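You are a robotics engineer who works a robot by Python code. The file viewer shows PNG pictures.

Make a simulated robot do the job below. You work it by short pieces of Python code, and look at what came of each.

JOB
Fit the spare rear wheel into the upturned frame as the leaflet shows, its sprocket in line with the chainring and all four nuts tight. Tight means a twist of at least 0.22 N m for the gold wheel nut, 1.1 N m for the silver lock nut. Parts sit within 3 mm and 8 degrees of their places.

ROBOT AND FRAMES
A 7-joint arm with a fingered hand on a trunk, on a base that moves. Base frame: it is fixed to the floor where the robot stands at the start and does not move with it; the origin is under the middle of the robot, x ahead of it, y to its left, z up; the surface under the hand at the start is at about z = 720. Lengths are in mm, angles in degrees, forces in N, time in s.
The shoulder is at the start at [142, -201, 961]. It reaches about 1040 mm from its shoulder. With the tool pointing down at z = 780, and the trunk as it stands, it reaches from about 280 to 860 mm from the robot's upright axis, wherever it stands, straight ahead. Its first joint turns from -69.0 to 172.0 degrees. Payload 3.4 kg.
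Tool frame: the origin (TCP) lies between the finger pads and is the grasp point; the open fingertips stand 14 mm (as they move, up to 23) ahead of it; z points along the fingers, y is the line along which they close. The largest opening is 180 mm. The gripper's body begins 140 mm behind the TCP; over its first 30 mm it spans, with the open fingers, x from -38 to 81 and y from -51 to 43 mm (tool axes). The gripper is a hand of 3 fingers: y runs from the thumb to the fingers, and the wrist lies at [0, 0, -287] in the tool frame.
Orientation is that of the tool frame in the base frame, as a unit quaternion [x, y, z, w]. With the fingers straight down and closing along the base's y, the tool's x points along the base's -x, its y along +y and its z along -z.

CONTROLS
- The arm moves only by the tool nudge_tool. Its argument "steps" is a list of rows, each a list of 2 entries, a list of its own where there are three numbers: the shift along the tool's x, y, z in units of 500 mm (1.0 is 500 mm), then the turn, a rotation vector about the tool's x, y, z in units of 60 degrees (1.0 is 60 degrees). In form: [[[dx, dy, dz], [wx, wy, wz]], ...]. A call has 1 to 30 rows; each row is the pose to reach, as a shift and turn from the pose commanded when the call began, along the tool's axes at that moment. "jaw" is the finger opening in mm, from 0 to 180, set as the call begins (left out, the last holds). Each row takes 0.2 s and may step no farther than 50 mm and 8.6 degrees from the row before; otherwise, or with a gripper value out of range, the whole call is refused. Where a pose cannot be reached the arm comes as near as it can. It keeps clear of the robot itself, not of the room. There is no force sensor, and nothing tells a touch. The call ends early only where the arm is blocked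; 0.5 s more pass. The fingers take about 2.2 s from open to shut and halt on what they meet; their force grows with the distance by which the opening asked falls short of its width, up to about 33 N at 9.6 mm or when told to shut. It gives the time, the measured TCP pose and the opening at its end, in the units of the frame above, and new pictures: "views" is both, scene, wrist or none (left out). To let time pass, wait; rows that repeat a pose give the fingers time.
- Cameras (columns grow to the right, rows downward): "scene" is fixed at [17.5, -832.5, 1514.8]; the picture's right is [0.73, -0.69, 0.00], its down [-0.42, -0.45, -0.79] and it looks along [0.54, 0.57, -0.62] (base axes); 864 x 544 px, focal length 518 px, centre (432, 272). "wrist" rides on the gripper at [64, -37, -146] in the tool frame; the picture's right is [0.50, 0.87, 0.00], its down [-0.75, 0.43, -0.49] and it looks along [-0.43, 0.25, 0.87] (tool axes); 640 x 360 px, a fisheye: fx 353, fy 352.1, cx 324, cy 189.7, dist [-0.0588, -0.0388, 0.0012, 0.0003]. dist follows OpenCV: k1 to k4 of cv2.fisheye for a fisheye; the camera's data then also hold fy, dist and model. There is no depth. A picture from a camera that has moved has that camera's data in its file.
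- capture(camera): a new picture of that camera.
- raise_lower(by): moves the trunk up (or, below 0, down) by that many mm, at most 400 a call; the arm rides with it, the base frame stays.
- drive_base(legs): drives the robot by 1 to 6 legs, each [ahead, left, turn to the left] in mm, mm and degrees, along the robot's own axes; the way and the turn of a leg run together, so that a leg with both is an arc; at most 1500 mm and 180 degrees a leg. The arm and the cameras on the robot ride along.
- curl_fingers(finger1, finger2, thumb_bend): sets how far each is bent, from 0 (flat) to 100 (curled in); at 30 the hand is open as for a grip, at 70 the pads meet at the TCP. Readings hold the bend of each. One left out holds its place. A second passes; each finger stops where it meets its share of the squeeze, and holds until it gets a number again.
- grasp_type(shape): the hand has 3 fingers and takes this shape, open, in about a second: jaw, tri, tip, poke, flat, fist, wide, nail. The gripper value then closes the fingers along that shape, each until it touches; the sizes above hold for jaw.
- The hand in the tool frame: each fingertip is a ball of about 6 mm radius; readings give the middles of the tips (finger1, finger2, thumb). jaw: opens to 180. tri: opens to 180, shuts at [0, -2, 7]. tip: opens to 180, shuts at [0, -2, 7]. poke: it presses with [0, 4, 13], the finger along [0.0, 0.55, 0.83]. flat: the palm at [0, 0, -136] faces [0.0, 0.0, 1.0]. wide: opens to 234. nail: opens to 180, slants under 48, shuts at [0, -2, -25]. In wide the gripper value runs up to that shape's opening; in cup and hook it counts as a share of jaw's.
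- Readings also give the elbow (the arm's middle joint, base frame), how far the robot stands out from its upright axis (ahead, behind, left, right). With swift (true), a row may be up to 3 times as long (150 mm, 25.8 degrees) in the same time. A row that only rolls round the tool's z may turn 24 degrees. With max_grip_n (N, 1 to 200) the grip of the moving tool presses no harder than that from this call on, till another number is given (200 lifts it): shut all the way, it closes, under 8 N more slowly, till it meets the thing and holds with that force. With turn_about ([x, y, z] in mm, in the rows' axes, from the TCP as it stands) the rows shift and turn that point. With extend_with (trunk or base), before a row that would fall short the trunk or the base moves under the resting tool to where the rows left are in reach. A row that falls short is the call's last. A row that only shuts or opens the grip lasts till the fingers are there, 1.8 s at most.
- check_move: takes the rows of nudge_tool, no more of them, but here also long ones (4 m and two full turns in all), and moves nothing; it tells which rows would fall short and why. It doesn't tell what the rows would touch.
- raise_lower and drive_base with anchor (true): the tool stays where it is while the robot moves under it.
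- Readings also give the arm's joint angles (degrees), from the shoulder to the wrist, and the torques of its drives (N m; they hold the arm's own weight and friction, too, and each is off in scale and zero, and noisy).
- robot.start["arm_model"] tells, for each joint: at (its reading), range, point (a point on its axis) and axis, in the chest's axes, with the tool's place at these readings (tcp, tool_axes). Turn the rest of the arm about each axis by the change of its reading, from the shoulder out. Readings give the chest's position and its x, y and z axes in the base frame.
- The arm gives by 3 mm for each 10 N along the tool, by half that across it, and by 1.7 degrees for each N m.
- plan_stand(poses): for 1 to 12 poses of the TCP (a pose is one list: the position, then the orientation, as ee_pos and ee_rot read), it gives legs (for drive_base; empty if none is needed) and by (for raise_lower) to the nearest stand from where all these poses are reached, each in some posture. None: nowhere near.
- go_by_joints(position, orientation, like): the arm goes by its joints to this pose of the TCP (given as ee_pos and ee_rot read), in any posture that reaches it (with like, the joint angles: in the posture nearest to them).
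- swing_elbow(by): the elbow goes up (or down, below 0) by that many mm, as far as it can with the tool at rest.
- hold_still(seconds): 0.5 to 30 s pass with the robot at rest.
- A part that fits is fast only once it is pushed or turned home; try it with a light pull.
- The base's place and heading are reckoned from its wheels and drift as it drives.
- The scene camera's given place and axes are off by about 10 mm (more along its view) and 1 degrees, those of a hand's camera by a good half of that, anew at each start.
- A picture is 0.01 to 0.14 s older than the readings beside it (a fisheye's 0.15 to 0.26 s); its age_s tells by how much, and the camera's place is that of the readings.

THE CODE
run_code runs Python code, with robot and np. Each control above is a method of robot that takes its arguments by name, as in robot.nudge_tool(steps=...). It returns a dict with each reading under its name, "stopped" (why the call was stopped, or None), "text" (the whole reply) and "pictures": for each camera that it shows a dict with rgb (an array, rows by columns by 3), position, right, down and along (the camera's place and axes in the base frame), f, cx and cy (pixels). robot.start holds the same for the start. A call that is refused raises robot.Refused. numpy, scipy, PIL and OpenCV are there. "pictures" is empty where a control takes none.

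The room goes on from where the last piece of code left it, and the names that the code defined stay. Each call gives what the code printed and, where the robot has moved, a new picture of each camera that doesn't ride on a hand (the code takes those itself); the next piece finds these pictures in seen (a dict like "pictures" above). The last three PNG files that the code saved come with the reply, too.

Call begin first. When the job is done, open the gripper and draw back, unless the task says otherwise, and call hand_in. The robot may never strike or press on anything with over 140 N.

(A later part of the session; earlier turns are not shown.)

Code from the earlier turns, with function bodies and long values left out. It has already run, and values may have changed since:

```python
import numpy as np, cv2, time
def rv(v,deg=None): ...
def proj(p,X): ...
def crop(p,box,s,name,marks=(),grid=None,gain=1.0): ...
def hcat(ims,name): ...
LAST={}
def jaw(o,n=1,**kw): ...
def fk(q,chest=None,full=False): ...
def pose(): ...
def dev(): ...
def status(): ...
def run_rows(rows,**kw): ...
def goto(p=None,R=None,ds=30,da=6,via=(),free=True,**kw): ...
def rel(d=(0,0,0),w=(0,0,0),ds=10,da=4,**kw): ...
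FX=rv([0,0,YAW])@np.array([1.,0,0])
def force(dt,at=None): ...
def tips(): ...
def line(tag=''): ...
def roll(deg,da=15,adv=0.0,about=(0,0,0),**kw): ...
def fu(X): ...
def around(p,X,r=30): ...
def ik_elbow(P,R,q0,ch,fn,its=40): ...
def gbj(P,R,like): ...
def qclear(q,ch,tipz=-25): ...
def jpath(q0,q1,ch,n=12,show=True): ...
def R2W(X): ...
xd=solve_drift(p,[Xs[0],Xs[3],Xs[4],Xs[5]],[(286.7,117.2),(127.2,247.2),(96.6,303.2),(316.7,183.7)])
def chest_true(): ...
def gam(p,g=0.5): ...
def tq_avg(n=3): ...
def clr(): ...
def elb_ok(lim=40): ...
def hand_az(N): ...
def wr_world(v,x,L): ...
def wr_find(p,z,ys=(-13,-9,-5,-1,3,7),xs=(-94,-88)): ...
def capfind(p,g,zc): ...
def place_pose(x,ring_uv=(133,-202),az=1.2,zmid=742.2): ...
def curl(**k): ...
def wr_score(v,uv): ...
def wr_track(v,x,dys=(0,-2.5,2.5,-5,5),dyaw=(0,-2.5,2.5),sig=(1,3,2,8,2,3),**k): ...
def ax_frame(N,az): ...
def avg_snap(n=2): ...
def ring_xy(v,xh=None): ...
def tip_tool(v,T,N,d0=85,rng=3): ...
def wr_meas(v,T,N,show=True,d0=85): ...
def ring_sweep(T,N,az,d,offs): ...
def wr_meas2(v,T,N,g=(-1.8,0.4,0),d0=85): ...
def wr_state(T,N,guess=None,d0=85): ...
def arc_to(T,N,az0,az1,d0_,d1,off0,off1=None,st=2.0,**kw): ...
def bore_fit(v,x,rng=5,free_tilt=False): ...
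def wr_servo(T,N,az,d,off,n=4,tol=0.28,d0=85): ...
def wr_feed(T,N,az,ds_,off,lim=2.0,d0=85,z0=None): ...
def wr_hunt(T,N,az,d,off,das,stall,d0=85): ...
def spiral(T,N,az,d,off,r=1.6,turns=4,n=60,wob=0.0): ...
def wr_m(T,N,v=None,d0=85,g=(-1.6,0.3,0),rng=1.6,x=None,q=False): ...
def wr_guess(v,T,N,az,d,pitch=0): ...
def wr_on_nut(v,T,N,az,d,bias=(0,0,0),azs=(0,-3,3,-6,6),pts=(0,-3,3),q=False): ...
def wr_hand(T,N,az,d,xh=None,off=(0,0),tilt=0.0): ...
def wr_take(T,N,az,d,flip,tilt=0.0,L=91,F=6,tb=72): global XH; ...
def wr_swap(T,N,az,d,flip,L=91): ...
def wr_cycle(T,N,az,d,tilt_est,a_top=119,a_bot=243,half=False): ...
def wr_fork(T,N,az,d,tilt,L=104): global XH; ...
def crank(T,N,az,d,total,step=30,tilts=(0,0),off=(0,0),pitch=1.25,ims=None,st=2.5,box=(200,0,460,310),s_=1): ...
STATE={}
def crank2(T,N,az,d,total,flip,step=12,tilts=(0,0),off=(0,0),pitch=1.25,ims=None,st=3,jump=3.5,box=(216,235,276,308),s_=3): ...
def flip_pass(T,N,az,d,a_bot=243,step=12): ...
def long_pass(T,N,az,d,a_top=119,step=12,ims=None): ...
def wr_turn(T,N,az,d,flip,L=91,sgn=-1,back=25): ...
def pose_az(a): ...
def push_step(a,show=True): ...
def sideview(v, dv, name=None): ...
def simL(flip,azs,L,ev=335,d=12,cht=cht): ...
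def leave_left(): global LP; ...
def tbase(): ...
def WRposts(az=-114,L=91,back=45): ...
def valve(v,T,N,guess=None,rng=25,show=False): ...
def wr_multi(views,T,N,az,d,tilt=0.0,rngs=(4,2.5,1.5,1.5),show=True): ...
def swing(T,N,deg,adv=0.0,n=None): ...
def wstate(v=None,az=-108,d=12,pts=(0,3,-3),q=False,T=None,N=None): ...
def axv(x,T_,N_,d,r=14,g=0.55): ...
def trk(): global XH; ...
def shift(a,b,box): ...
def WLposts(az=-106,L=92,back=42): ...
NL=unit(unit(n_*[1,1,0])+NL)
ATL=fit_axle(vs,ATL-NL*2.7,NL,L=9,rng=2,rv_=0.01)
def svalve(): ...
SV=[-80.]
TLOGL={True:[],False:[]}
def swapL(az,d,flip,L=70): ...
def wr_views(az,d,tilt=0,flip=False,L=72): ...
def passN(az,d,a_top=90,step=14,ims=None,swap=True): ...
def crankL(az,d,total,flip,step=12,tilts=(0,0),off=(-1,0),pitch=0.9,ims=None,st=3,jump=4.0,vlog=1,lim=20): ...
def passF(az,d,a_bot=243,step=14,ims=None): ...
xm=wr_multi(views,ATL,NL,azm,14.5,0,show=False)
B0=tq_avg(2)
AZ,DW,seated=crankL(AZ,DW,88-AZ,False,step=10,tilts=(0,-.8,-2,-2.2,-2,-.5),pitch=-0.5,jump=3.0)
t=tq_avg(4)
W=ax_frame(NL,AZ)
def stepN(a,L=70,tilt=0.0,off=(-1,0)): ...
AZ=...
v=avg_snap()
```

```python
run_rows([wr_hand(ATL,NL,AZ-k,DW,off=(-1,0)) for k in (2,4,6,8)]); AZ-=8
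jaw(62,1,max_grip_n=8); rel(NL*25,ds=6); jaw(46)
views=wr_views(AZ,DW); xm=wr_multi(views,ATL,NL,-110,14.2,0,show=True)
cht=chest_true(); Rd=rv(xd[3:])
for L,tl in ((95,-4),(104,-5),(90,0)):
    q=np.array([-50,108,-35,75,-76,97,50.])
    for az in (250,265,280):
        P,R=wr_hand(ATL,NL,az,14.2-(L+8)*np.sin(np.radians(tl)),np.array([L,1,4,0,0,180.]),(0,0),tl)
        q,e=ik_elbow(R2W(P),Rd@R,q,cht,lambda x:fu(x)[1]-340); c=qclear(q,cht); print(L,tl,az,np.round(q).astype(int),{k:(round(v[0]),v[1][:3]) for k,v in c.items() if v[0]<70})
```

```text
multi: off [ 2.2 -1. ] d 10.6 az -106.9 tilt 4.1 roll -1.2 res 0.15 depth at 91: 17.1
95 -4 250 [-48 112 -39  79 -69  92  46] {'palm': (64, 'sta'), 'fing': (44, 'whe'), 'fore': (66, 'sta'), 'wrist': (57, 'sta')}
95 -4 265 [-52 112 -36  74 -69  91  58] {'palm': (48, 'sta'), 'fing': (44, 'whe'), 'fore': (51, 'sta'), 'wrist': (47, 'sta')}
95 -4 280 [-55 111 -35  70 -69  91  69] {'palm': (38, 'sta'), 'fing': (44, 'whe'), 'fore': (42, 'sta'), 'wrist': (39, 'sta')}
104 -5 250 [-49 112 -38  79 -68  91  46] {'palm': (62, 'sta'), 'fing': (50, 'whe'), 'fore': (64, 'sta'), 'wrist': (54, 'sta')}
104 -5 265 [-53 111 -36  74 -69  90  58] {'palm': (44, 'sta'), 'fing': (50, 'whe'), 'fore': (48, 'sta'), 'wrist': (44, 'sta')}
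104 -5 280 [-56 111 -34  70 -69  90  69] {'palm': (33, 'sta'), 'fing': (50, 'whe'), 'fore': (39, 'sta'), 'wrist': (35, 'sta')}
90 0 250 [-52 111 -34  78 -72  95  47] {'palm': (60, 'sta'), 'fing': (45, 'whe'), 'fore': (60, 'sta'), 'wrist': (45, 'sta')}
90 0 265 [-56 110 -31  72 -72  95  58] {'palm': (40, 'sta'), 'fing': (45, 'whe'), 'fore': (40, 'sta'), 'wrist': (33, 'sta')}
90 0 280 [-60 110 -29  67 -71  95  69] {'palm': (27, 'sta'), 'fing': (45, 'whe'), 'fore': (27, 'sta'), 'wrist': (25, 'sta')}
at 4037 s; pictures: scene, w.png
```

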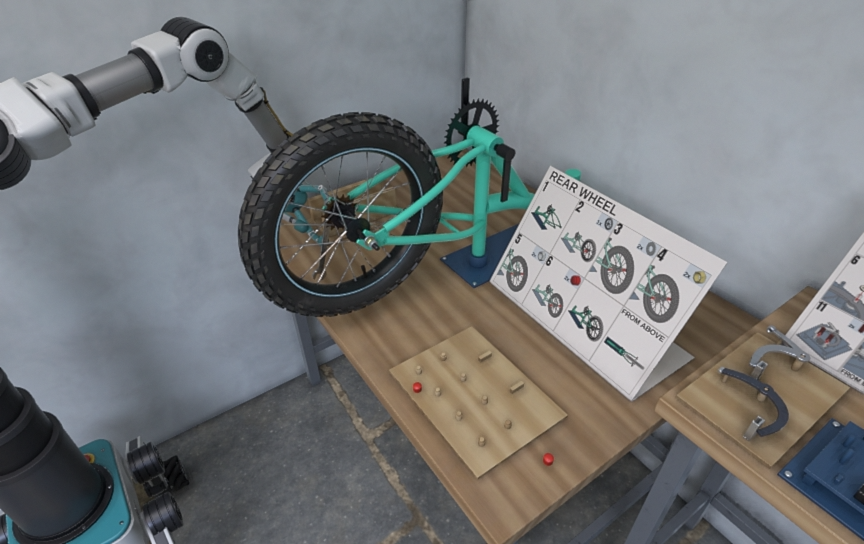

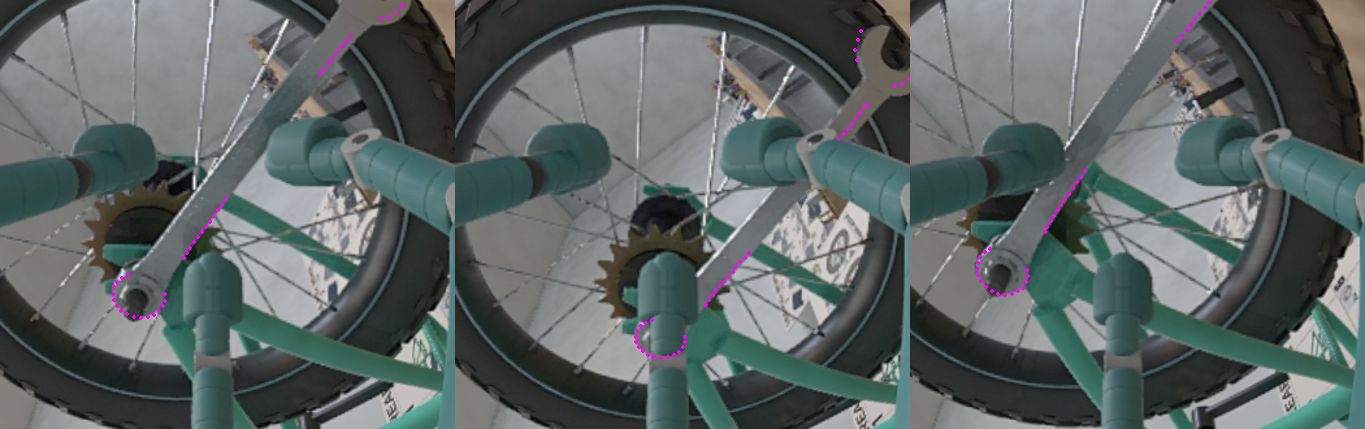

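```python
for a_ in (-106.5,-105.5): xm=wr_multi(views,ATL,NL,a_,14.5,0,show=False)
AZ=xm[3]
P,R=wr_hand(ATL,NL,AZ,14.2-30,np.array([70,-4.5,4.3,0,0,180.])); q0=np.array(LAST['joint angles']); q1=q0.copy(); q1[6]+=185
q1,e=ik_elbow(R2W(P),Rd@R,q1,cht,lambda x:fu(x)[1]-330); print(np.round(q0),np.round(q1)); w=jpath(q0,q1,cht,n=10,show=False); print({k:(round(v[0]),v[1]) for k,v in w.items()})
print([np.round(fu(fk(q0+(q1-q0)*t,cht)[0])) for t in (0,.25,.5,.75,1)])
```

```text
multi: off [-0.9 -0.9] d 14.2 az -106.9 tilt -0.3 roll -5.6 res 0.27 depth at 91: 13.7
multi: off [ 0.5 -1.4] d 12.7 az -106.1 tilt 1.2 roll -4.9 res 0.16 depth at 91: 14.7
[ -41.  110.  -37.   78.  -76.  102. -136.] [-46. 110. -33.  76. -75. 102.  50.]
{'palm': (69, 'stand'), 'cam': (36, 'stand'), 'fing': (33, 'wheel'), 'upper': (158, 'wall'), 'elbow': (115, 'wall'), 'fore': (68, 'stand'), 'wrist': (60, 'stand')}
[array([-27., 114., -61.]), array([-26., 117., -62.]), array([-25., 120., -63.]), array([-24., 122., -65.]), array([-24., 125., -66.])]
at 4037 s; pictures: none, as the robot has not moved
```

```python
rel(NL*11,ds=6); gbj(P,R,q1); clr()
AZ=-106.9; LL=104; TL_=-5.0; DWH=14.0+(LL+8)*np.sin(np.radians(5))
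def poseL(a,back=0,y=1.0): return wr_hand(ATL,NL,a,DWH-back,np.array([LL,y,4.0,0,0,180.]),(0,0),TL_)
goto(*poseL(AZ,28,-5),ds=8,da=3,free=False); v=avg_snap(); ims=[crop(gam(v,0.7),(200,0,460,260),2,None)]; clr()
run_rows([poseL(AZ,k,-5) for k in (24,18,12,7,3,0)]); jaw(34,1,max_grip_n=6); line()
run_rows([poseL(AZ-3)]); run_rows([poseL(AZ-2)]); B0=tq_avg(4); ims.append(crop(gam(avg_snap(),0.7),(200,0,460,260),2,None)); PL=[]
def push_L(a):
    run_rows([poseL(a)]); t=tq_avg(3); W=ax_frame(NL,a); F=-force(t-B0); tp=tips(); Ft=F@W[:,1]; sv=svalve(); m7=t[6]-B0[6]; PL.append((a,Ft,m7,sv[0]))
    print('az %.1f Ft %.1f N (r %.1f ax %.1f) F*L %.2f +m7 %.2f fingers y %s z %s valve %.1f clr %d'%(a,Ft,F@W[:,0],F@W[:,2],Ft*LL/1000,Ft*LL/1000+m7,np.round(tp[:2,1],1),np.round(tp[:2,2],1),sv[0],elb_ok(22)))
    return Ft
for a in AZ+np.array([0,1.5,3,4.5,6,7.5]):
    Ft=push_L(a); AP=a
    if Ft>8: break
ims.append(crop(gam(avg_snap(),0.7),(200,0,460,260),2,None)); hcat(ims,'w.png')
```

```text
t 4041.6 pos [464.5 -91.2 903.2] z [-0.24 -0.97  0.  ] y [-0.93  0.23  0.28] dev [ 1.74 -1.46 -0.4 ] [-0.06  0.06 -0.43] open 45.5 q [-46.2, 110.3, -33.5, 76.6, -74.9, 101.4, 50.2] elbow [399.8, 140.6, 1237.5]
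{'palm': (73, 'stand'), 'cam': (127, 'stand'), 'fing': (50, 'wheel'), 'upper': (159, 'wall'), 'elbow': (116, 'wall'), 'fore': (71, 'stand'), 'wrist': (62, 'stand')} elbow [-139.  334.  268.]
{'palm': (67, 'stand'), 'cam': (113, 'stand'), 'fing': (65, 'wheel'), 'upper': (170, 'wall'), 'elbow': (127, 'wall'), 'fore': (69, 'stand'), 'wrist': (56, 'stand')} elbow [-131.  320.  267.]
 cmd [ 444.8  -117.1   872.26] dev [ 0.   -0.8   0.64] tq [ 5.85 14.48 -0.1  -4.13  0.05  0.69  0.04] tips [ 19.6  11.8   7.  -19.3  10.8   6.8  -0.8 -22.7   7.1] o 34.1
az -106.9 Ft 1.6 N (r -0.3 ax 0.2) F*L 0.16 +m7 0.19 fingers y [11.8 12.4] z [7.1 6.4] valve -97.2 clr 54
az -105.4 Ft 4.2 N (r -0.0 ax -0.4) F*L 0.44 +m7 0.42 fingers y [12.  12.8] z [6.7 8. ] valve -97.3 clr 53
az -103.9 Ft 6.9 N (r -0.1 ax -0.1) F*L 0.72 +m7 0.78 fingers y [12.  12.4] z [6.7 6.8] valve -98.3 clr 53
az -102.4 Ft 7.5 N (r -0.5 ax -0.7) F*L 0.78 +m7 0.86 fingers y [11.6 12.8] z [7.2 7.2] valve -99.6 clr 52
az -100.9 Ft 8.3 N (r -0.8 ax -1.0) F*L 0.86 +m7 0.96 fingers y [11.4 12.5] z [7.  7.2] valve -100.5 clr 49
at 4061 s; pictures: scene, w.png
```

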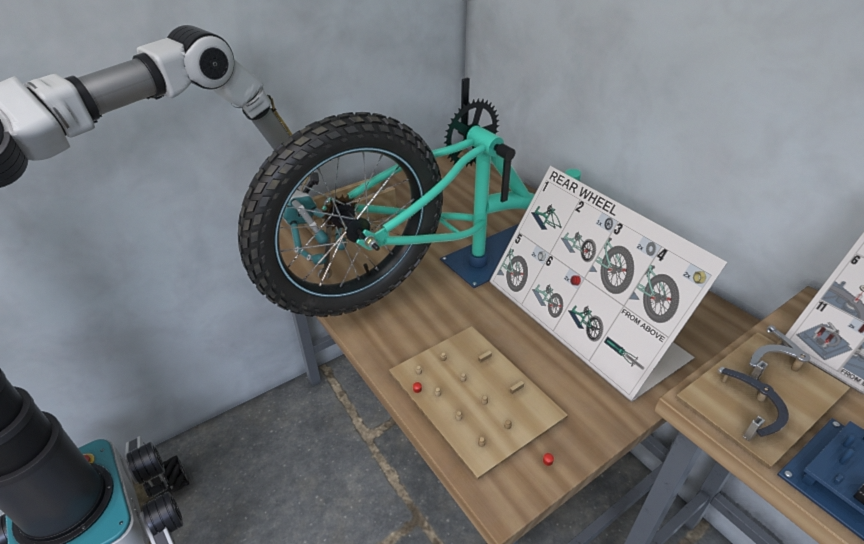

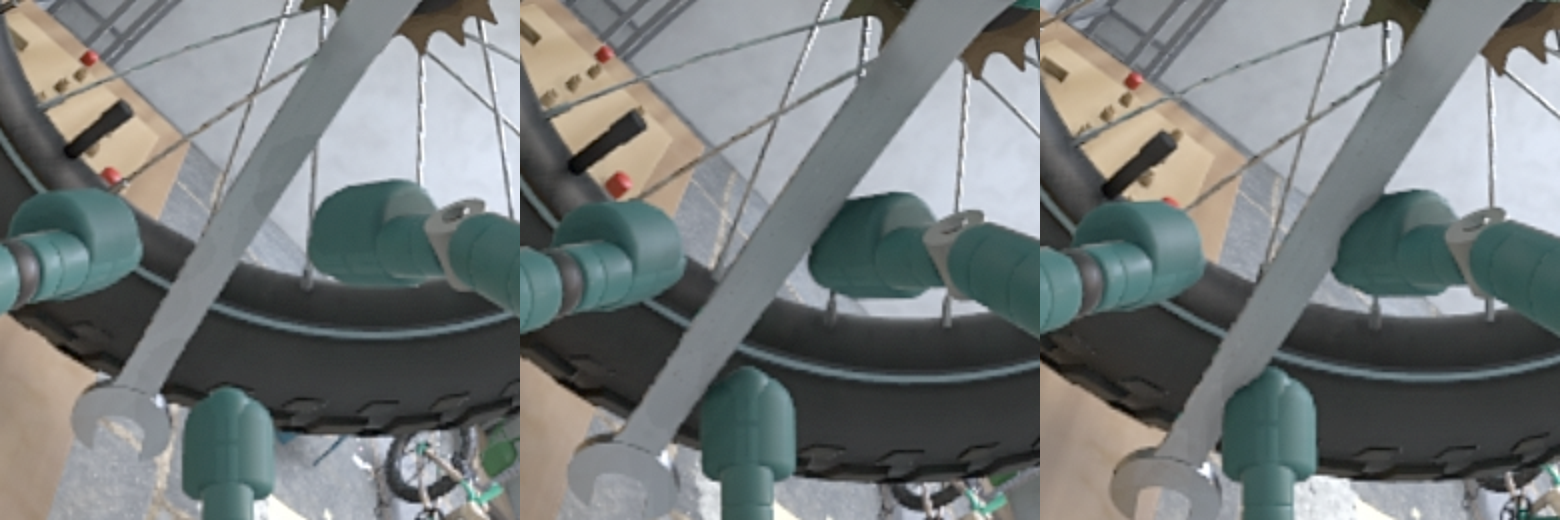

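```python
ims=[]
for i in range(14):
    if i<3: DWH-=0.5
    AP+=1.5; Ft=push_L(AP)
    if i%4==3: ims.append(crop(gam(avg_snap(),0.7),(200,0,460,260),1.4,None))
    if Ft*LL/1000>1.55 or PL[-1][3]<-112 or (Ft<PL[-2][1]-2.5): break
ims.append(crop(gam(avg_snap(),0.7),(200,0,460,260),1.4,None)); hcat(ims,'w.png')
```

```text
az -99.4 Ft 8.7 N (r 0.2 ax -0.5) F*L 0.90 +m7 1.02 fingers y [12.2 12.5] z [7.7 7.2] valve -101.5 clr 48
az -97.9 Ft 9.5 N (r 0.3 ax -1.1) F*L 0.99 +m7 1.10 fingers y [12.2 12.2] z [7.7 7. ] valve -102.5 clr 47
az -96.4 Ft 10.4 N (r 0.5 ax -1.5) F*L 1.08 +m7 1.20 fingers y [12.2 12.2] z [7.7 7. ] valve -103.8 clr 48
az -94.9 Ft 10.8 N (r 0.1 ax -1.5) F*L 1.12 +m7 1.22 fingers y [12.6 11.5] z [7.4 6.3] valve -105.6 clr 47
az -93.4 Ft 11.6 N (r 0.1 ax -1.2) F*L 1.20 +m7 1.34 fingers y [12.6 11.5] z [7.4 6.3] valve -107.2 clr 46
az -91.9 Ft 12.2 N (r 0.1 ax -1.0) F*L 1.27 +m7 1.43 fingers y [12.6 11.4] z [7.4 6.8] valve -108.6 clr 47
az -90.4 Ft 12.5 N (r -0.0 ax -1.2) F*L 1.30 +m7 1.47 fingers y [12.5 12.4] z [7.4 6.8] valve -109.9 clr 46
az -88.9 Ft 13.2 N (r -0.5 ax -0.5) F*L 1.37 +m7 1.54 fingers y [11.9 12.2] z [7.  6.6] valve -111.3 clr 44
az -87.4 Ft 13.7 N (r 0.0 ax -0.1) F*L 1.42 +m7 1.60 fingers y [12.3 12.2] z [7.5 6.6] valve -113.0 clr 46
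at 4083 s; pictures: scene, w.png
```

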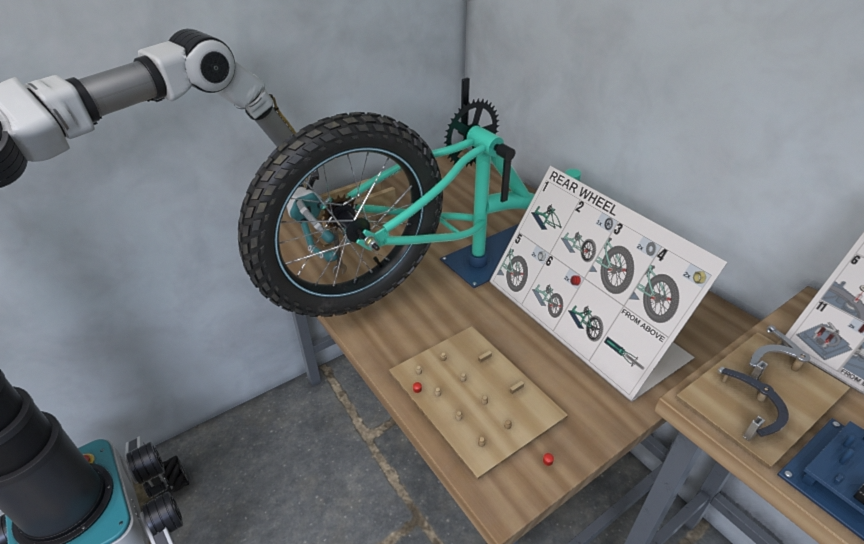

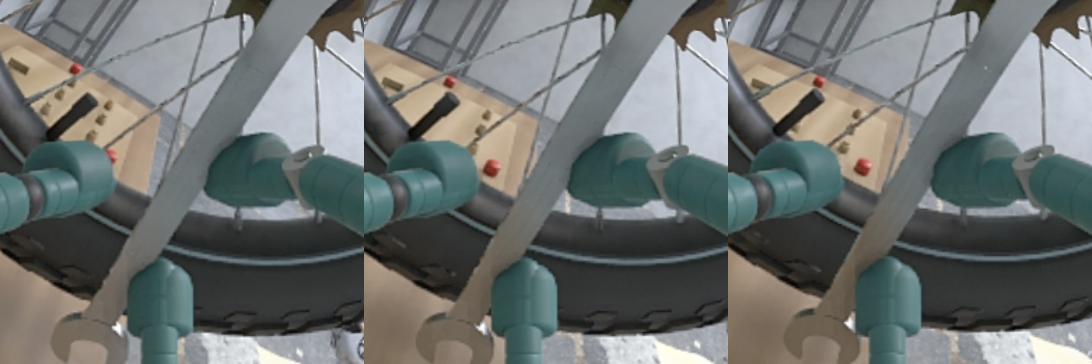

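```python
ATOPL=AP; PLup=list(PL)
for i in range(14):
    AP-=2; Ft=push_L(AP)
    if Ft<0.5: break
AP-=2; push_L(AP); v=avg_snap(); print(valve(v,ATL,NL,-70)); crop(gam(v,0.7),(100,0,560,300),2,'w.png')
```

```text
az -89.4 Ft 10.7 N (r 0.2 ax 1.8) F*L 1.12 +m7 1.30 fingers y [11.9 10.2] z [7.  6.9] valve -113.4 clr 46
az -91.4 Ft 8.9 N (r -0.6 ax 1.8) F*L 0.93 +m7 0.99 fingers y [12.4 12.3] z [6.9 6.5] valve -112.2 clr 47
az -93.4 Ft 6.4 N (r -0.4 ax 1.3) F*L 0.67 +m7 0.69 fingers y [11.3 10.6] z [8.4 7.3] valve -110.6 clr 48
az -95.4 Ft 4.5 N (r -0.6 ax 0.7) F*L 0.47 +m7 0.45 fingers y [12.3 12. ] z [8.1 7.9] valve -109.5 clr 47
az -97.4 Ft 1.6 N (r -0.1 ax -0.5) F*L 0.16 +m7 0.17 fingers y [12.3 12.3] z [7.1 7.1] valve -108.7 clr 48
az -99.4 Ft 0.1 N (r 0.2 ax -0.6) F*L 0.01 +m7 0.02 fingers y [12.8 12.3] z [7.2 7.1] valve -108.5 clr 50
az -101.4 Ft 0.1 N (r -0.0 ax -0.5) F*L 0.01 +m7 -0.01 fingers y [12.8 12.3] z [7.2 7.1] valve -108.6 clr 50
(-71.92734009280825, 106.0106418609619)
at 4100 s; pictures: scene, w.png
```

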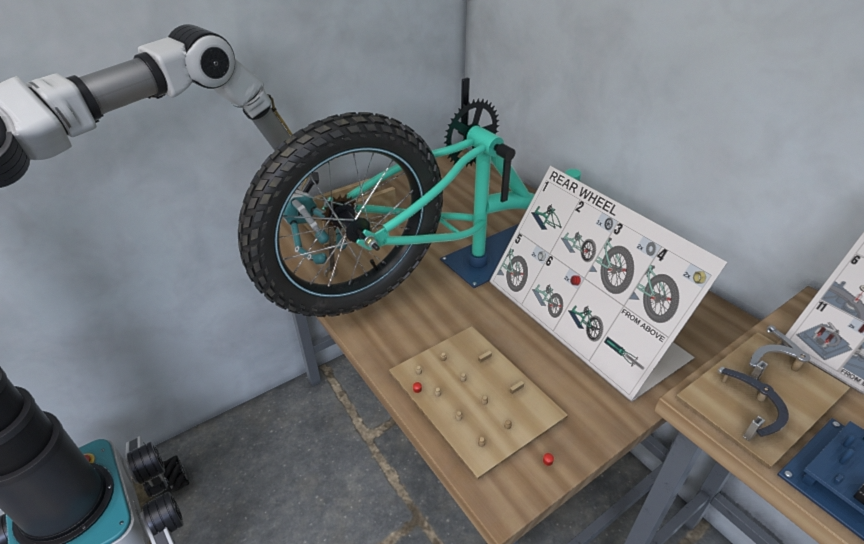

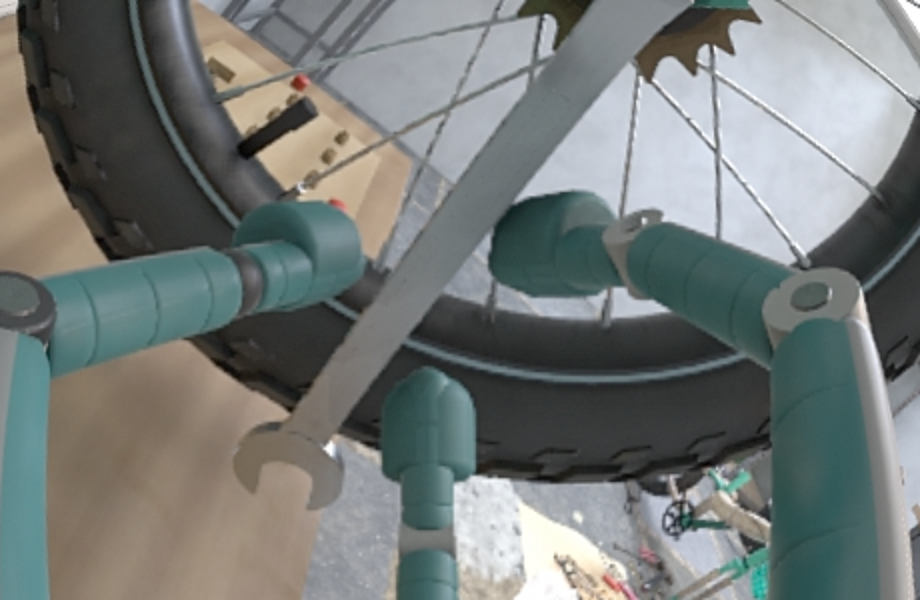

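```python
jaw(62,1,max_grip_n=8); rel(NL*27,ds=6); SV[0]=-108.5
P0,R0=pose(); goto(ATL+NL*30+[0,0,-10],ax_frame(NL,90),ds=14,da=5,free=False); clr(); ims=[]; gv=[]
for az,r in ((90,-75),(50,-75)):
    W=ax_frame(NL,az); goto(ATL+NL*22-W@np.array([r,10,0]),W,ds=14,da=6,free=False); clr(); v=avg_snap(4); gv.append(v); ims.append(crop(gam(v,0.6),around(v,ATL-NL*22,30),9,None))
hcat(ims,'w.png'); status()
```

```text
{'palm': (77, 'wall'), 'cam': (168, 'wheel'), 'fing': (61, 'wheel'), 'upper': (144, 'wall'), 'elbow': (101, 'wall'), 'fore': (78, 'wall'), 'wrist': (75, 'wall')} elbow [-151.  350.  311.]
{'palm': (87, 'wall'), 'cam': (203, 'wheel'), 'fing': (50, 'wheel'), 'upper': (140, 'wall'), 'elbow': (98, 'wall'), 'fore': (88, 'wall'), 'wrist': (84, 'wall')} elbow [-181.  352.  383.]
{'palm': (87, 'wall'), 'cam': (181, 'frame'), 'fing': (48, 'wheel'), 'upper': (158, 'wall'), 'elbow': (115, 'wall'), 'fore': (87, 'wall'), 'wrist': (84, 'wall')} elbow [-156.  331.  338.]
t 4108.9 pos [ 539.3 -106.9 1020.2] z [-0.23 -0.97  0.  ] y [-0.74  0.18  0.65] dev [-1.31 -0.36 -0.43] [-0.16  0.25  0.11] open 61.3 q [-30.4, 118.9, -52.7, 70.7, -75.7, 101.4, 8.7] elbow [382.0, 141.5, 1307.0]
at 4109 s; pictures: scene, w.png
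```

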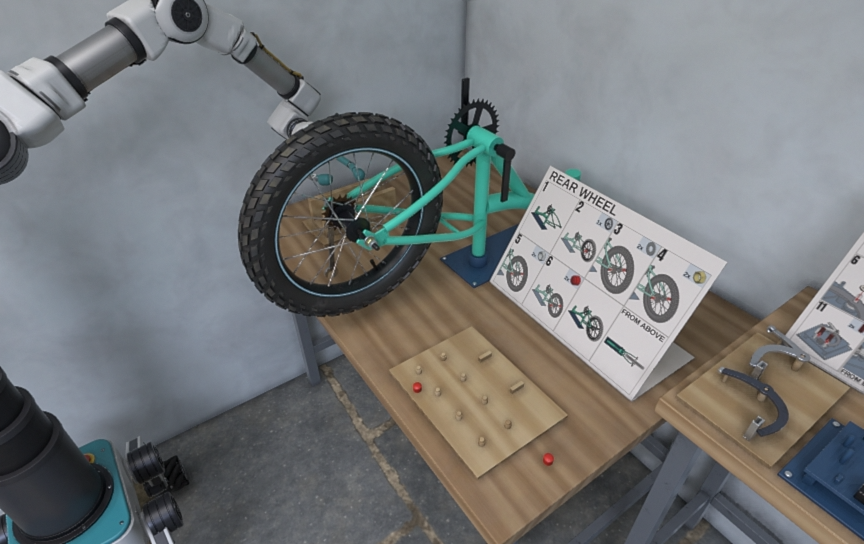

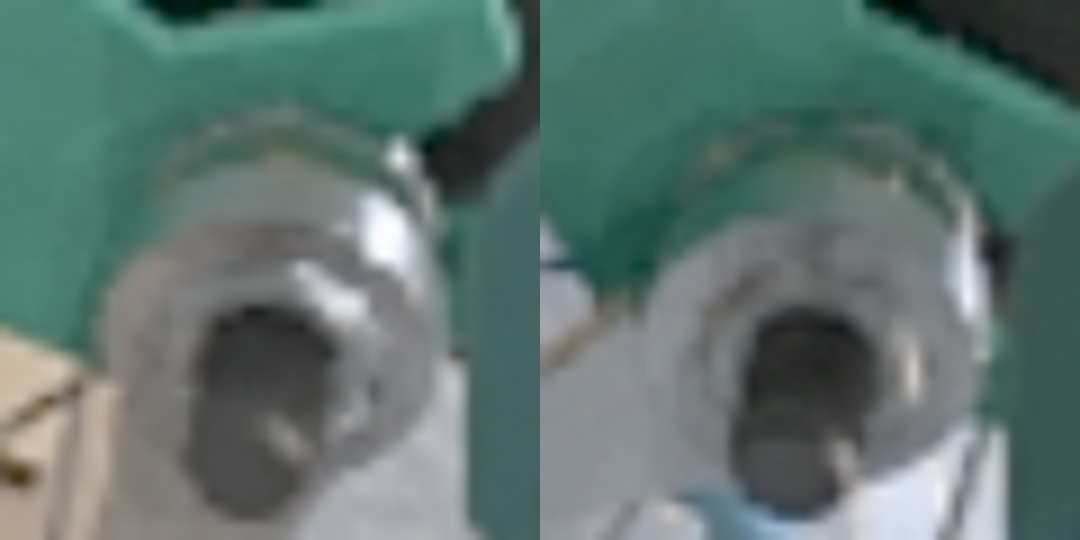

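```python
AZ=-97.5
P,R=wr_hand(ATL,NL,AZ,14.2-30,np.array([-70,-4.5,4.3,0,0,0.])); Pc,Rc=pose()
Pm=ATL+NL*32; goto(Pm,Rc,ds=14,free=False); roll(AZ-hand_az(NL),da=15); goto(P,R,ds=14,free=False); jaw(46); clr()
views=wr_views(AZ,14.2)
for a_,d_ in ((-97.5,14.5),(-96,15.5),(-98.5,13)): xm=wr_multi(views,ATL,NL,a_,d_,0,show=False)
hcat([crop(gam(views[k],0.6),around(views[k],ATL-NL*12,34),7,None,marks=[proj(views[k],ATL-NL*d_) for d_ in (0,5,10,15)]) for k in (0,2)],'w.png')
```

```text
{'palm': (58, 'stand'), 'cam': (91, 'stand'), 'fing': (47, 'wheel'), 'upper': (166, 'wall'), 'elbow': (123, 'wall'), 'fore': (56, 'stand'), 'wrist': (52, 'stand')} elbow [-134.  324.  258.]
multi: off [-2.1 -1.3] d 15.7 az -97.5 tilt -0.2 roll -6.1 res 0.17 depth at 91: 15.4
multi: off [ 0.8 -1.9] d 12.7 az -95.8 tilt 3.5 roll -1.4 res 0.08 depth at 91: 18.2
multi: off [-2.1 -1.4] d 15.5 az -97.5 tilt -0.3 roll -6.3 res 0.20 depth at 91: 15.0
at 4121 s; pictures: scene, w.png
```

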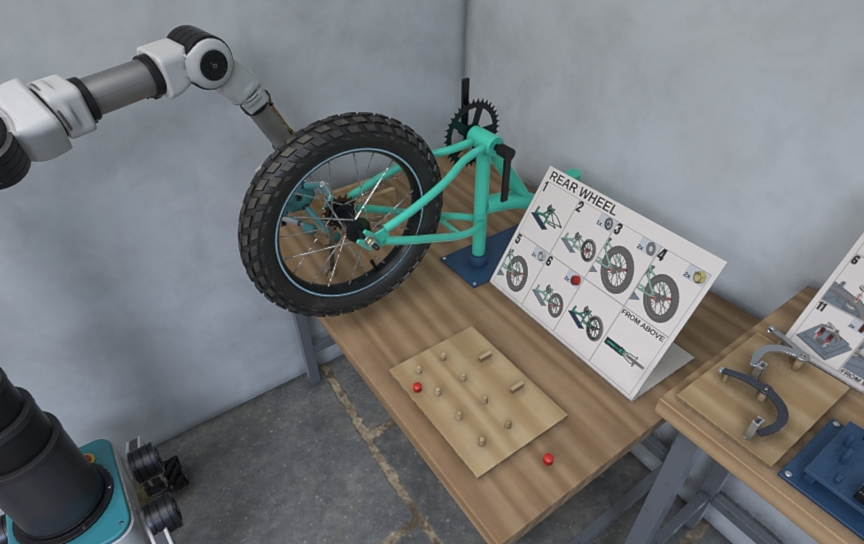

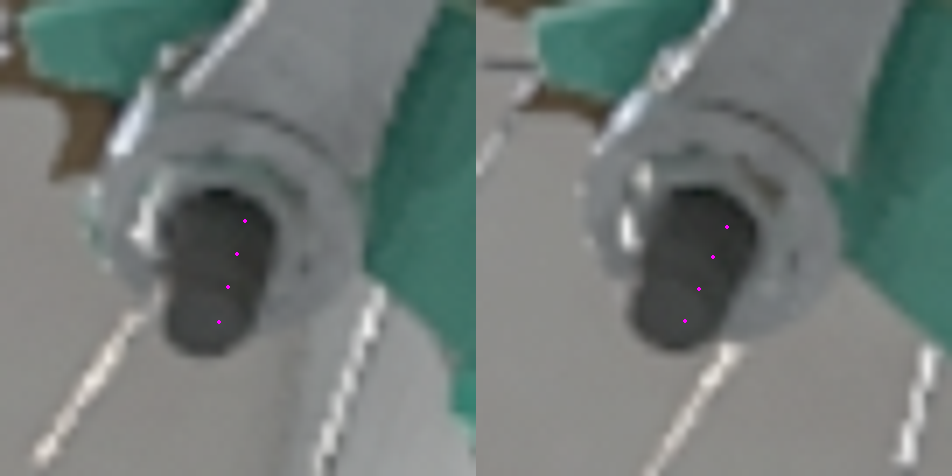

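```python
AZ=-98.3; DW=15.4; B0=tq_avg(2)
wr_take(ATL,NL,AZ,DW,False,tilt=-0.2,L=70,F=9,tb=72.5)
swing(ATL,NL,-8); line(); print('F',np.round(ax_frame(NL,AZ-8).T@-force(tq_avg(2)-B0),1))
def ringpic(v=None,s=7,T=None,N=None):
    T=ATL if T is None else T; N=NL if N is None else N; v=avg_snap() if v is None else v
    return crop(gam(v,0.6),around(v,T-N*10,34),s,None,marks=[proj(v,T-N*d_) for d_ in (0,5,10,15)])
ims=[ringpic()]
P,R=pose(); run_rows([(P+NL*k,R) for k in (1,2.5,4,5)]); ims.append(ringpic()); line(); v=avg_snap(); ims.append(crop(gam(v,0.7),(200,0,460,310),1.5,None)); hcat(ims,'w.png'); print(svalve())
```

```text
cmd [ 470.51 -123.45  900.09] dev [-0.71 -0.15 -0.59] tq [ 5.01 15.39 -0.51 -5.24 -0.58  0.45  0.01] tips [ 18.9  11.6   7.5 -19.1  10.8   7.    0.1 -11.1   8.3] o 14.9
 cmd [ 461.18 -121.2   901.92] dev [ 0.22 -1.6   1.08] tq [ 5.41 15.51 -0.32 -4.7  -0.25  0.91  0.04] tips [ 19.   13.1   7.3 -18.3  12.7   7.4   0.1 -10.8   7.4] o 15.0
F [-1.   0.2  1. ]
 cmd [ 462.35 -116.34  901.92] dev [ 0.95 -0.16  0.38] tq [ 5.44 15.76 -0.43 -4.24 -0.27  0.9   0.03] tips [ 19.   13.1   7.3 -18.3  12.7   7.4   0.1 -10.8   7.4] o 15.1
(-108.25146899493262, 65.88582267761231)
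at 4131 s; pictures: scene, w.png
```

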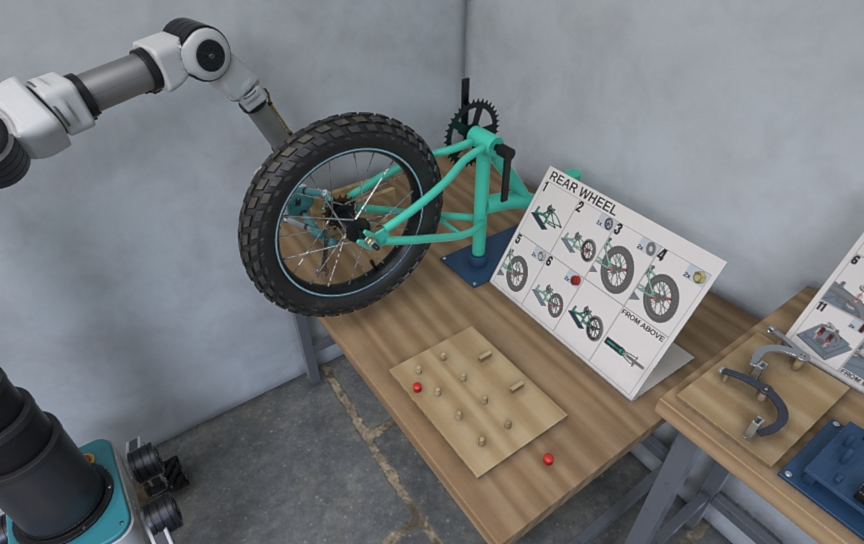

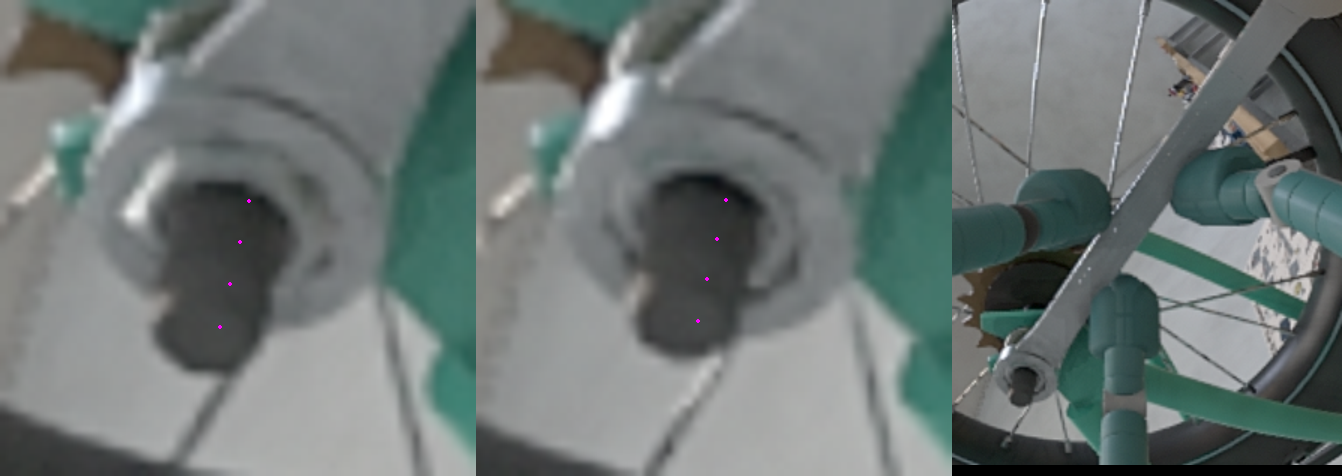

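```python
P,R=pose(); run_rows([(P+NL*k,R) for k in (1,2)]); ims=[ringpic()]
rel([0,0,0],max_grip_n=16); curl(thumb_bend=71.5); swing(ATL,NL,1.5); B0=tq_avg(3); A0=hand_az(NL); print(A0)
def swing_log(deg):
    swing(ATL,NL,deg); a=hand_az(NL); t=tq_avg(3); F=ax_frame(NL,a).T@-force(t-B0); tp=tips(); sv=svalve(); SV[0]=sv[0]
    print('hand %.1f F %s torque %.2f tips y %s valve %.1f'%(a,np.round(F,1),F[1]*0.070,np.round(tp[:,1],1),sv[0]),elb_ok(22)); return F[1]
for i in range(10):
    if swing_log(3)>10: break
ims.append(ringpic()); hcat(ims,'w.png')
```

```text
-104.80008619696105
hand -101.8 F [ 0.   2.6 -0.8] torque 0.19 tips y [17.3 14.3 -4.8] valve -108.3 59
hand -98.8 F [ 0.8  3.5 -0.6] torque 0.24 tips y [12.4 12.6 -8.2] valve -108.5 56
hand -95.8 F [0.  7.2 0.4] torque 0.50 tips y [12.  11.9 -9.8] valve -109.3 54
hand -92.8 F [-0.2  8.7  0.5] torque 0.61 tips y [  9.7  11.9 -10.9] valve -110.5 53
hand -89.8 F [0.7 9.7 0.7] torque 0.68 tips y [  9.7  11.9 -14. ] valve -111.6 52
hand -86.8 F [ 1.9 10.2  0.5] torque 0.72 tips y [  9.7  11.9 -17.7] valve -112.5 51
at 4150 s; pictures: scene, w.png
```

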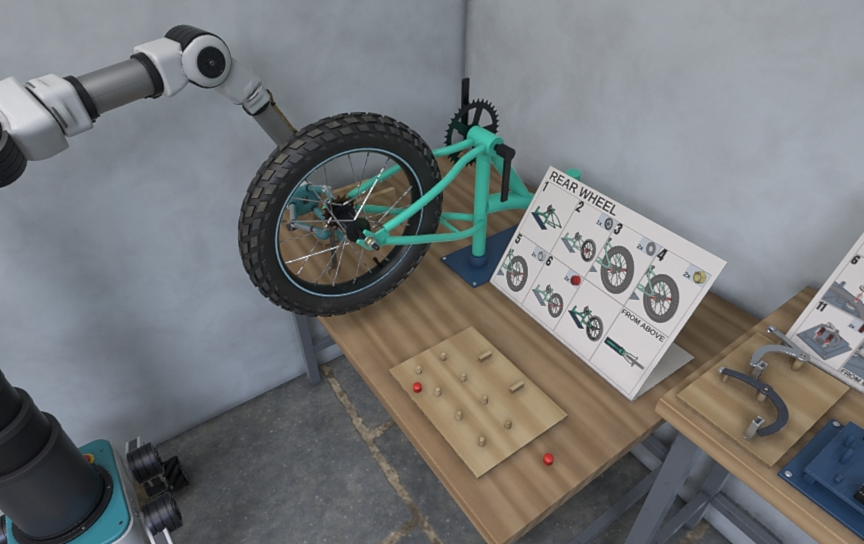

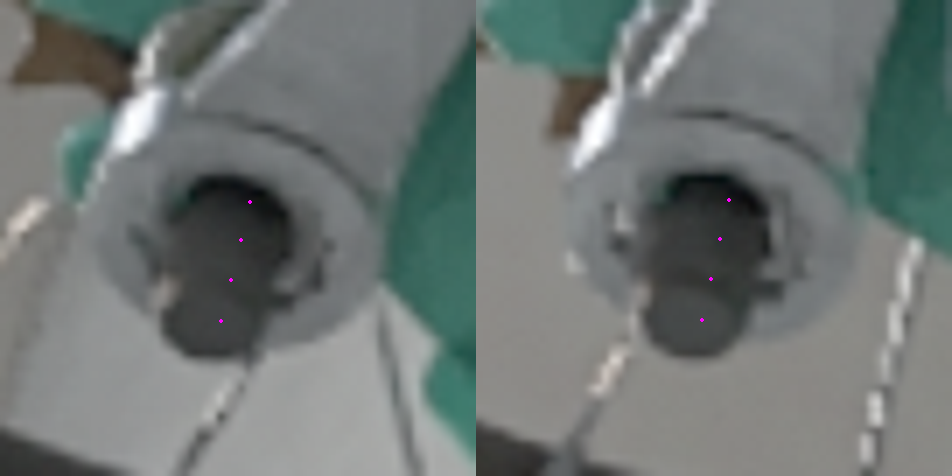

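```python
swing(ATL,NL,-8); jaw(62,1,max_grip_n=8); rel(NL*25,ds=6); jaw(46); print(svalve())
AZ=hand_az(NL); views=wr_views(AZ,11)
for a_,d_ in ((-95,11),(-93,11),(-97,11)): xm=wr_multi(views,ATL,NL,a_,d_,0,show=False)
hcat([ringpic(views[0]),ringpic(views[2])],'w.png'); print(svalve(),valve(views[0],ATL,NL,-70))
```

```text
(-111.0820687909456, 63.45513763427734)
multi: off [ 2.9 -2. ] d 6.0 az -95.7 tilt -0.2 roll -2.6 res 0.11 depth at 91: 5.7
multi: off [ 4.1 -2. ] d 4.9 az -92.3 tilt 3.0 roll -5.4 res 0.09 depth at 91: 9.7
multi: off [-1.2 -0.6] d 10.9 az -97.5 tilt 0.3 roll -1.8 res 0.16 depth at 91: 11.5
(-111.05672193267839, 63.091956329345706) (-69.39938479456238, 20.73275451660156)
at 4162 s; pictures: scene, w.png
```

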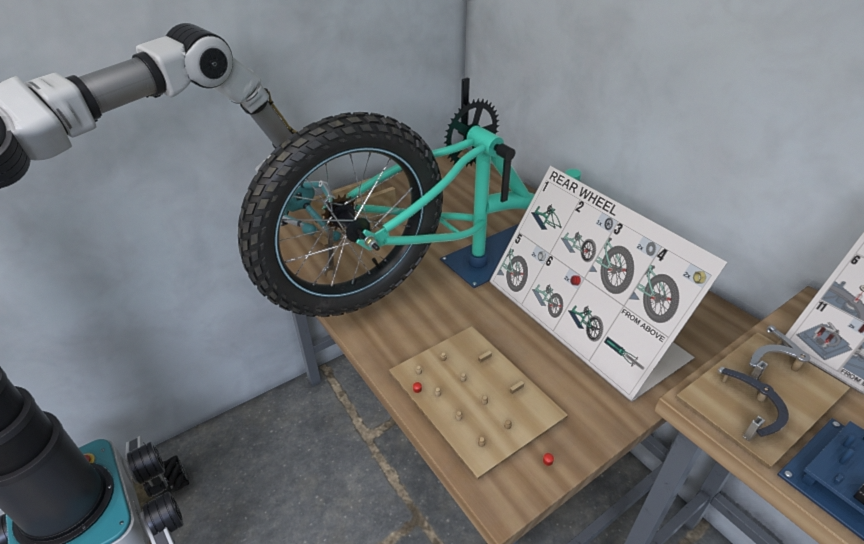

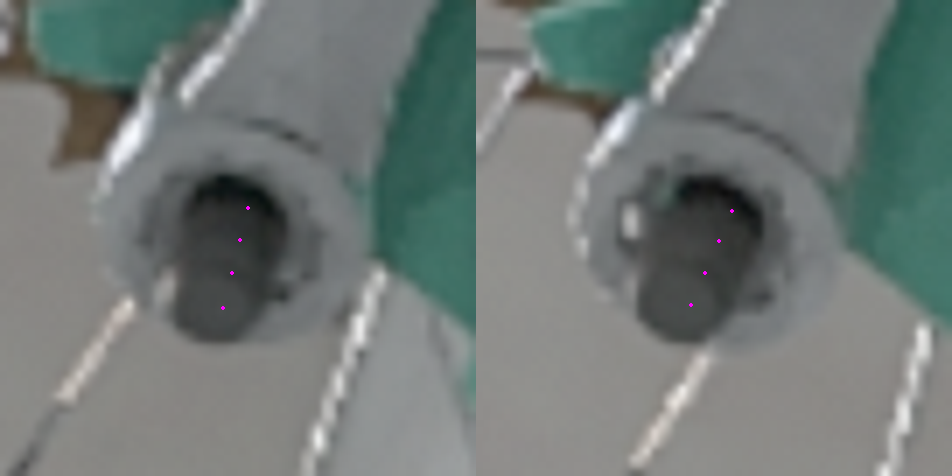

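```python
AZ=-96.0; DW=11.0
P,R=wr_hand(ATL,NL,AZ,DW-27,np.array([70,-4.5,4.3,0,0,180.])); rel(NL*4,ds=6); q0=np.array(LAST['joint angles']); q1=q0.copy(); q1[6]+=183
q1,e=ik_elbow(R2W(P),Rd@R,q1,cht,lambda x:fu(x)[1]-330); w=jpath(q0,q1,cht,n=10,show=False); print({k:(round(v[0]),v[1]) for k,v in w.items()})
assert min(v[0] for v in w.values())>24
gbj(P,R,q1)
DWH=DW-1.0+(LL+8)*np.sin(np.radians(5))
goto(*poseL(AZ,28,-5),ds=8,da=3,free=False); v=avg_snap(); ims=[crop(gam(v,0.7),(200,0,460,260),2,None)]; clr()
run_rows([poseL(AZ,k,-5) for k in (24,18,12,7,3,0)]); jaw(34,1,max_grip_n=6)
run_rows([poseL(AZ-4)]); run_rows([poseL(AZ-3)]); B0=tq_avg(4); ims.append(crop(gam(avg_snap(),0.7),(200,0,460,260),2,None)); PL=[]; AP=AZ-1.5
for i in range(10):
    AP+=1.5; Ft=push_L(AP)
    if Ft>12: break
ims.append(crop(gam(avg_snap(),0.7),(200,0,460,260),2,None)); hcat(ims,'w.png')
```

```text
{'palm': (55, 'stand'), 'cam': (22, 'stand'), 'fing': (42, 'wheel'), 'upper': (158, 'wall'), 'elbow': (115, 'wall'), 'fore': (53, 'stand'), 'wrist': (49, 'stand')}
Traceback (most recent call last):
  File "code453", line 4, in <module>
    assert min(v[0] for v in w.values())>24
           ^^^^^^^^^^^^^^^^^^^^^^^^^^^^^^^^
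AssertionError
at 4163 s; pictures: scene
```

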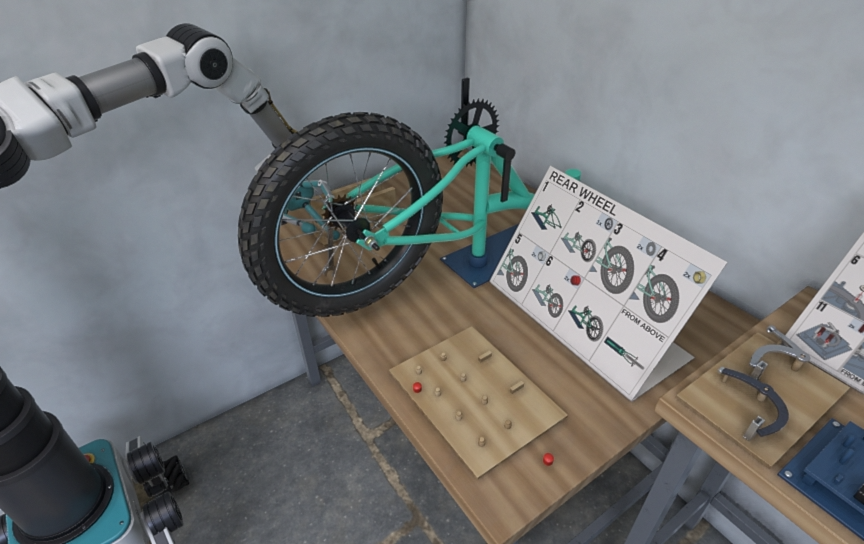

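```python
up=np.array([0,0,28.])-Rd.T@FX*18+NL*3
rel(up,ds=10); P=P+up; q0=np.array(LAST['joint angles']); q1=q0.copy(); q1[6]+=183
q1,e=ik_elbow(R2W(P),Rd@R,q1,cht,lambda x:fu(x)[1]-330); w=jpath(q0,q1,cht,n=10,show=False); print({k:(round(v[0]),v[1]) for k,v in w.items()},np.round(fu(R2W(P))),np.round(fu(R2W(pose()[0]))))
assert min(v[0] for v in w.values())>30
gbj(P,R,q1)
DWH=DW-1.0+(LL+8)*np.sin(np.radians(5))
goto(*poseL(AZ,28,-5),ds=10,da=3,free=False); v=avg_snap(); ims=[crop(gam(v,0.7),(200,0,460,260),2,None)]; clr()
run_rows([poseL(AZ,k,-5) for k in (24,18,12,7,3,0)]); jaw(34,1,max_grip_n=6)
run_rows([poseL(AZ-4)]); run_rows([poseL(AZ-3)]); B0=tq_avg(4); ims.append(crop(gam(avg_snap(),0.7),(200,0,460,260),2,None)); PL=[]; AP=AZ-1.5
for i in range(10):
    AP+=1.5; Ft=push_L(AP)
    if Ft>12: break
ims.append(crop(gam(avg_snap(),0.7),(200,0,460,260),2,None)); hcat(ims,'w.png')
```

```text
{'palm': (80, 'wall'), 'cam': (46, 'stand'), 'fing': (41, 'wheel'), 'upper': (156, 'wall'), 'elbow': (114, 'wall'), 'fore': (81, 'wall'), 'wrist': (77, 'wall')} [-29. 128. -41.] [-22. 133. -41.]
t 4169.0 pos [458.6 -83.5 928. ] z [-0.24 -0.97 -0.  ] y [-0.97  0.23  0.11] dev [ 0.97  1.71 -0.45] [ 0.17  0.16 -0.09] open 45.2 q [-39.5, 113.1, -39.6, 80.3, -74.3, 101.6, 60.3] elbow [392.9, 142.9, 1263.9]
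{'palm': (52, 'stand'), 'cam': (114, 'stand'), 'fing': (66, 'table'), 'upper': (184, 'wall'), 'elbow': (140, 'wall'), 'fore': (56, 'stand'), 'wrist': (47, 'stand')} elbow [-128.  309.  247.]
az -96.0 Ft 3.7 N (r -0.0 ax 0.8) F*L 0.38 +m7 0.39 fingers y [11.6 12.6] z [7.6 7.5] valve -110.8 clr 48
az -94.5 Ft 6.7 N (r 0.1 ax 1.2) F*L 0.70 +m7 0.72 fingers y [11.6 11.7] z [7.6 6.2] valve -111.7 clr 47
az -93.0 Ft 8.6 N (r 0.1 ax 1.2) F*L 0.89 +m7 0.97 fingers y [11.9 12.2] z [6.1 6.7] valve -113.1 clr 47
az -91.5 Ft 10.6 N (r -0.3 ax 1.8) F*L 1.10 +m7 1.18 fingers y [12.  12.1] z [7. 7.] valve -114.4 clr 47
az -90.0 Ft 11.9 N (r -0.3 ax 1.9) F*L 1.24 +m7 1.35 fingers y [11.7 11.7] z [7.8 7.1] valve -117.2 clr 44
az -88.5 Ft 13.7 N (r -0.5 ax 3.2) F*L 1.42 +m7 1.59 fingers y [12.  12.3] z [8.2 7.2] valve -119.5 clr 44
at 4192 s; pictures: scene, w.png
```

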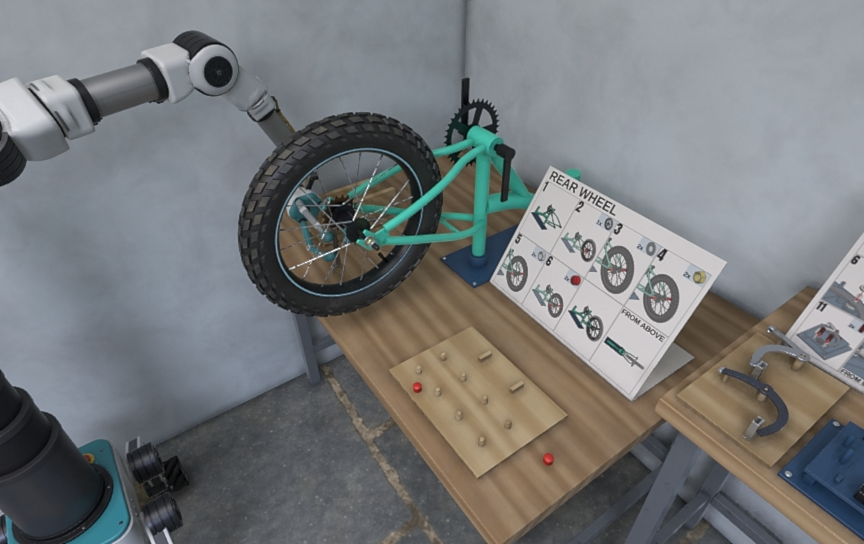

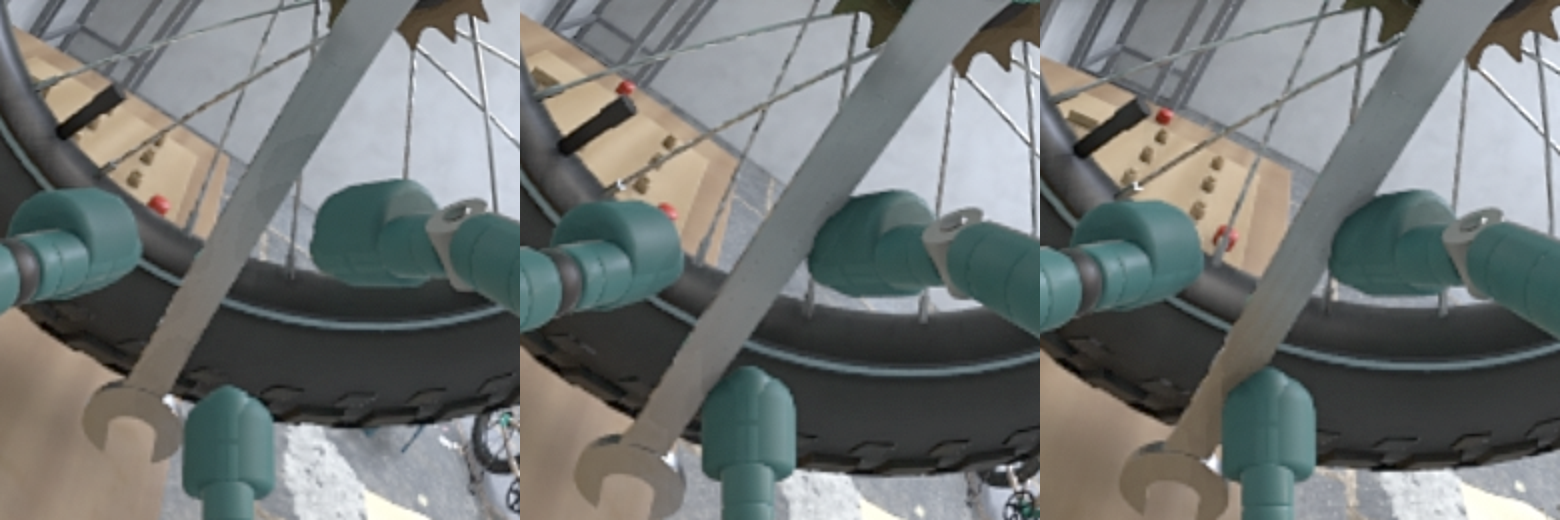

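```python
W=ax_frame(NL,AP)
for i in range(5):
    t=tq_avg(4); v=avg_snap(); print('t %.0f F %s m7 %.2f'%(LAST['t'] if 't' in LAST else 0,np.round(W.T@-force(t-B0),1),t[6]-B0[6]),'valve wrist',np.round(valve(v,ATL,NL,-62,rng=20),1),'scene',np.round(svalve(),1),np.round(W.T@dev()[0],1))
```

```text
t 0 F [-0.1 12.8  3.2] m7 0.15 valve wrist [-58.9  85.7] scene [-121.2   72.2] [-1.2 -3.4 -1.8]
t 0 F [-0.5 12.6  3.3] m7 0.12 valve wrist [-57.4  68.8] scene [-122.8   66.3] [-1.1 -3.4 -1.8]
t 0 F [-0.3 12.5  3.2] m7 0.12 valve wrist [-56.   63.3] scene [-124.4   64.8] [-1.3 -3.3 -1.6]
t 0 F [-0.2 12.6  3.2] m7 0.09 valve wrist [-54.3  51.1] scene [-125.9   64.4] [-1.2 -3.4 -1.8]
t 0 F [-0.4 12.4  3.6] m7 0.10 valve wrist [-52.7  53.3] scene [-127.4   61.7] [-1.3 -3.4 -1.9]
at 4203 s; pictures: scene
```

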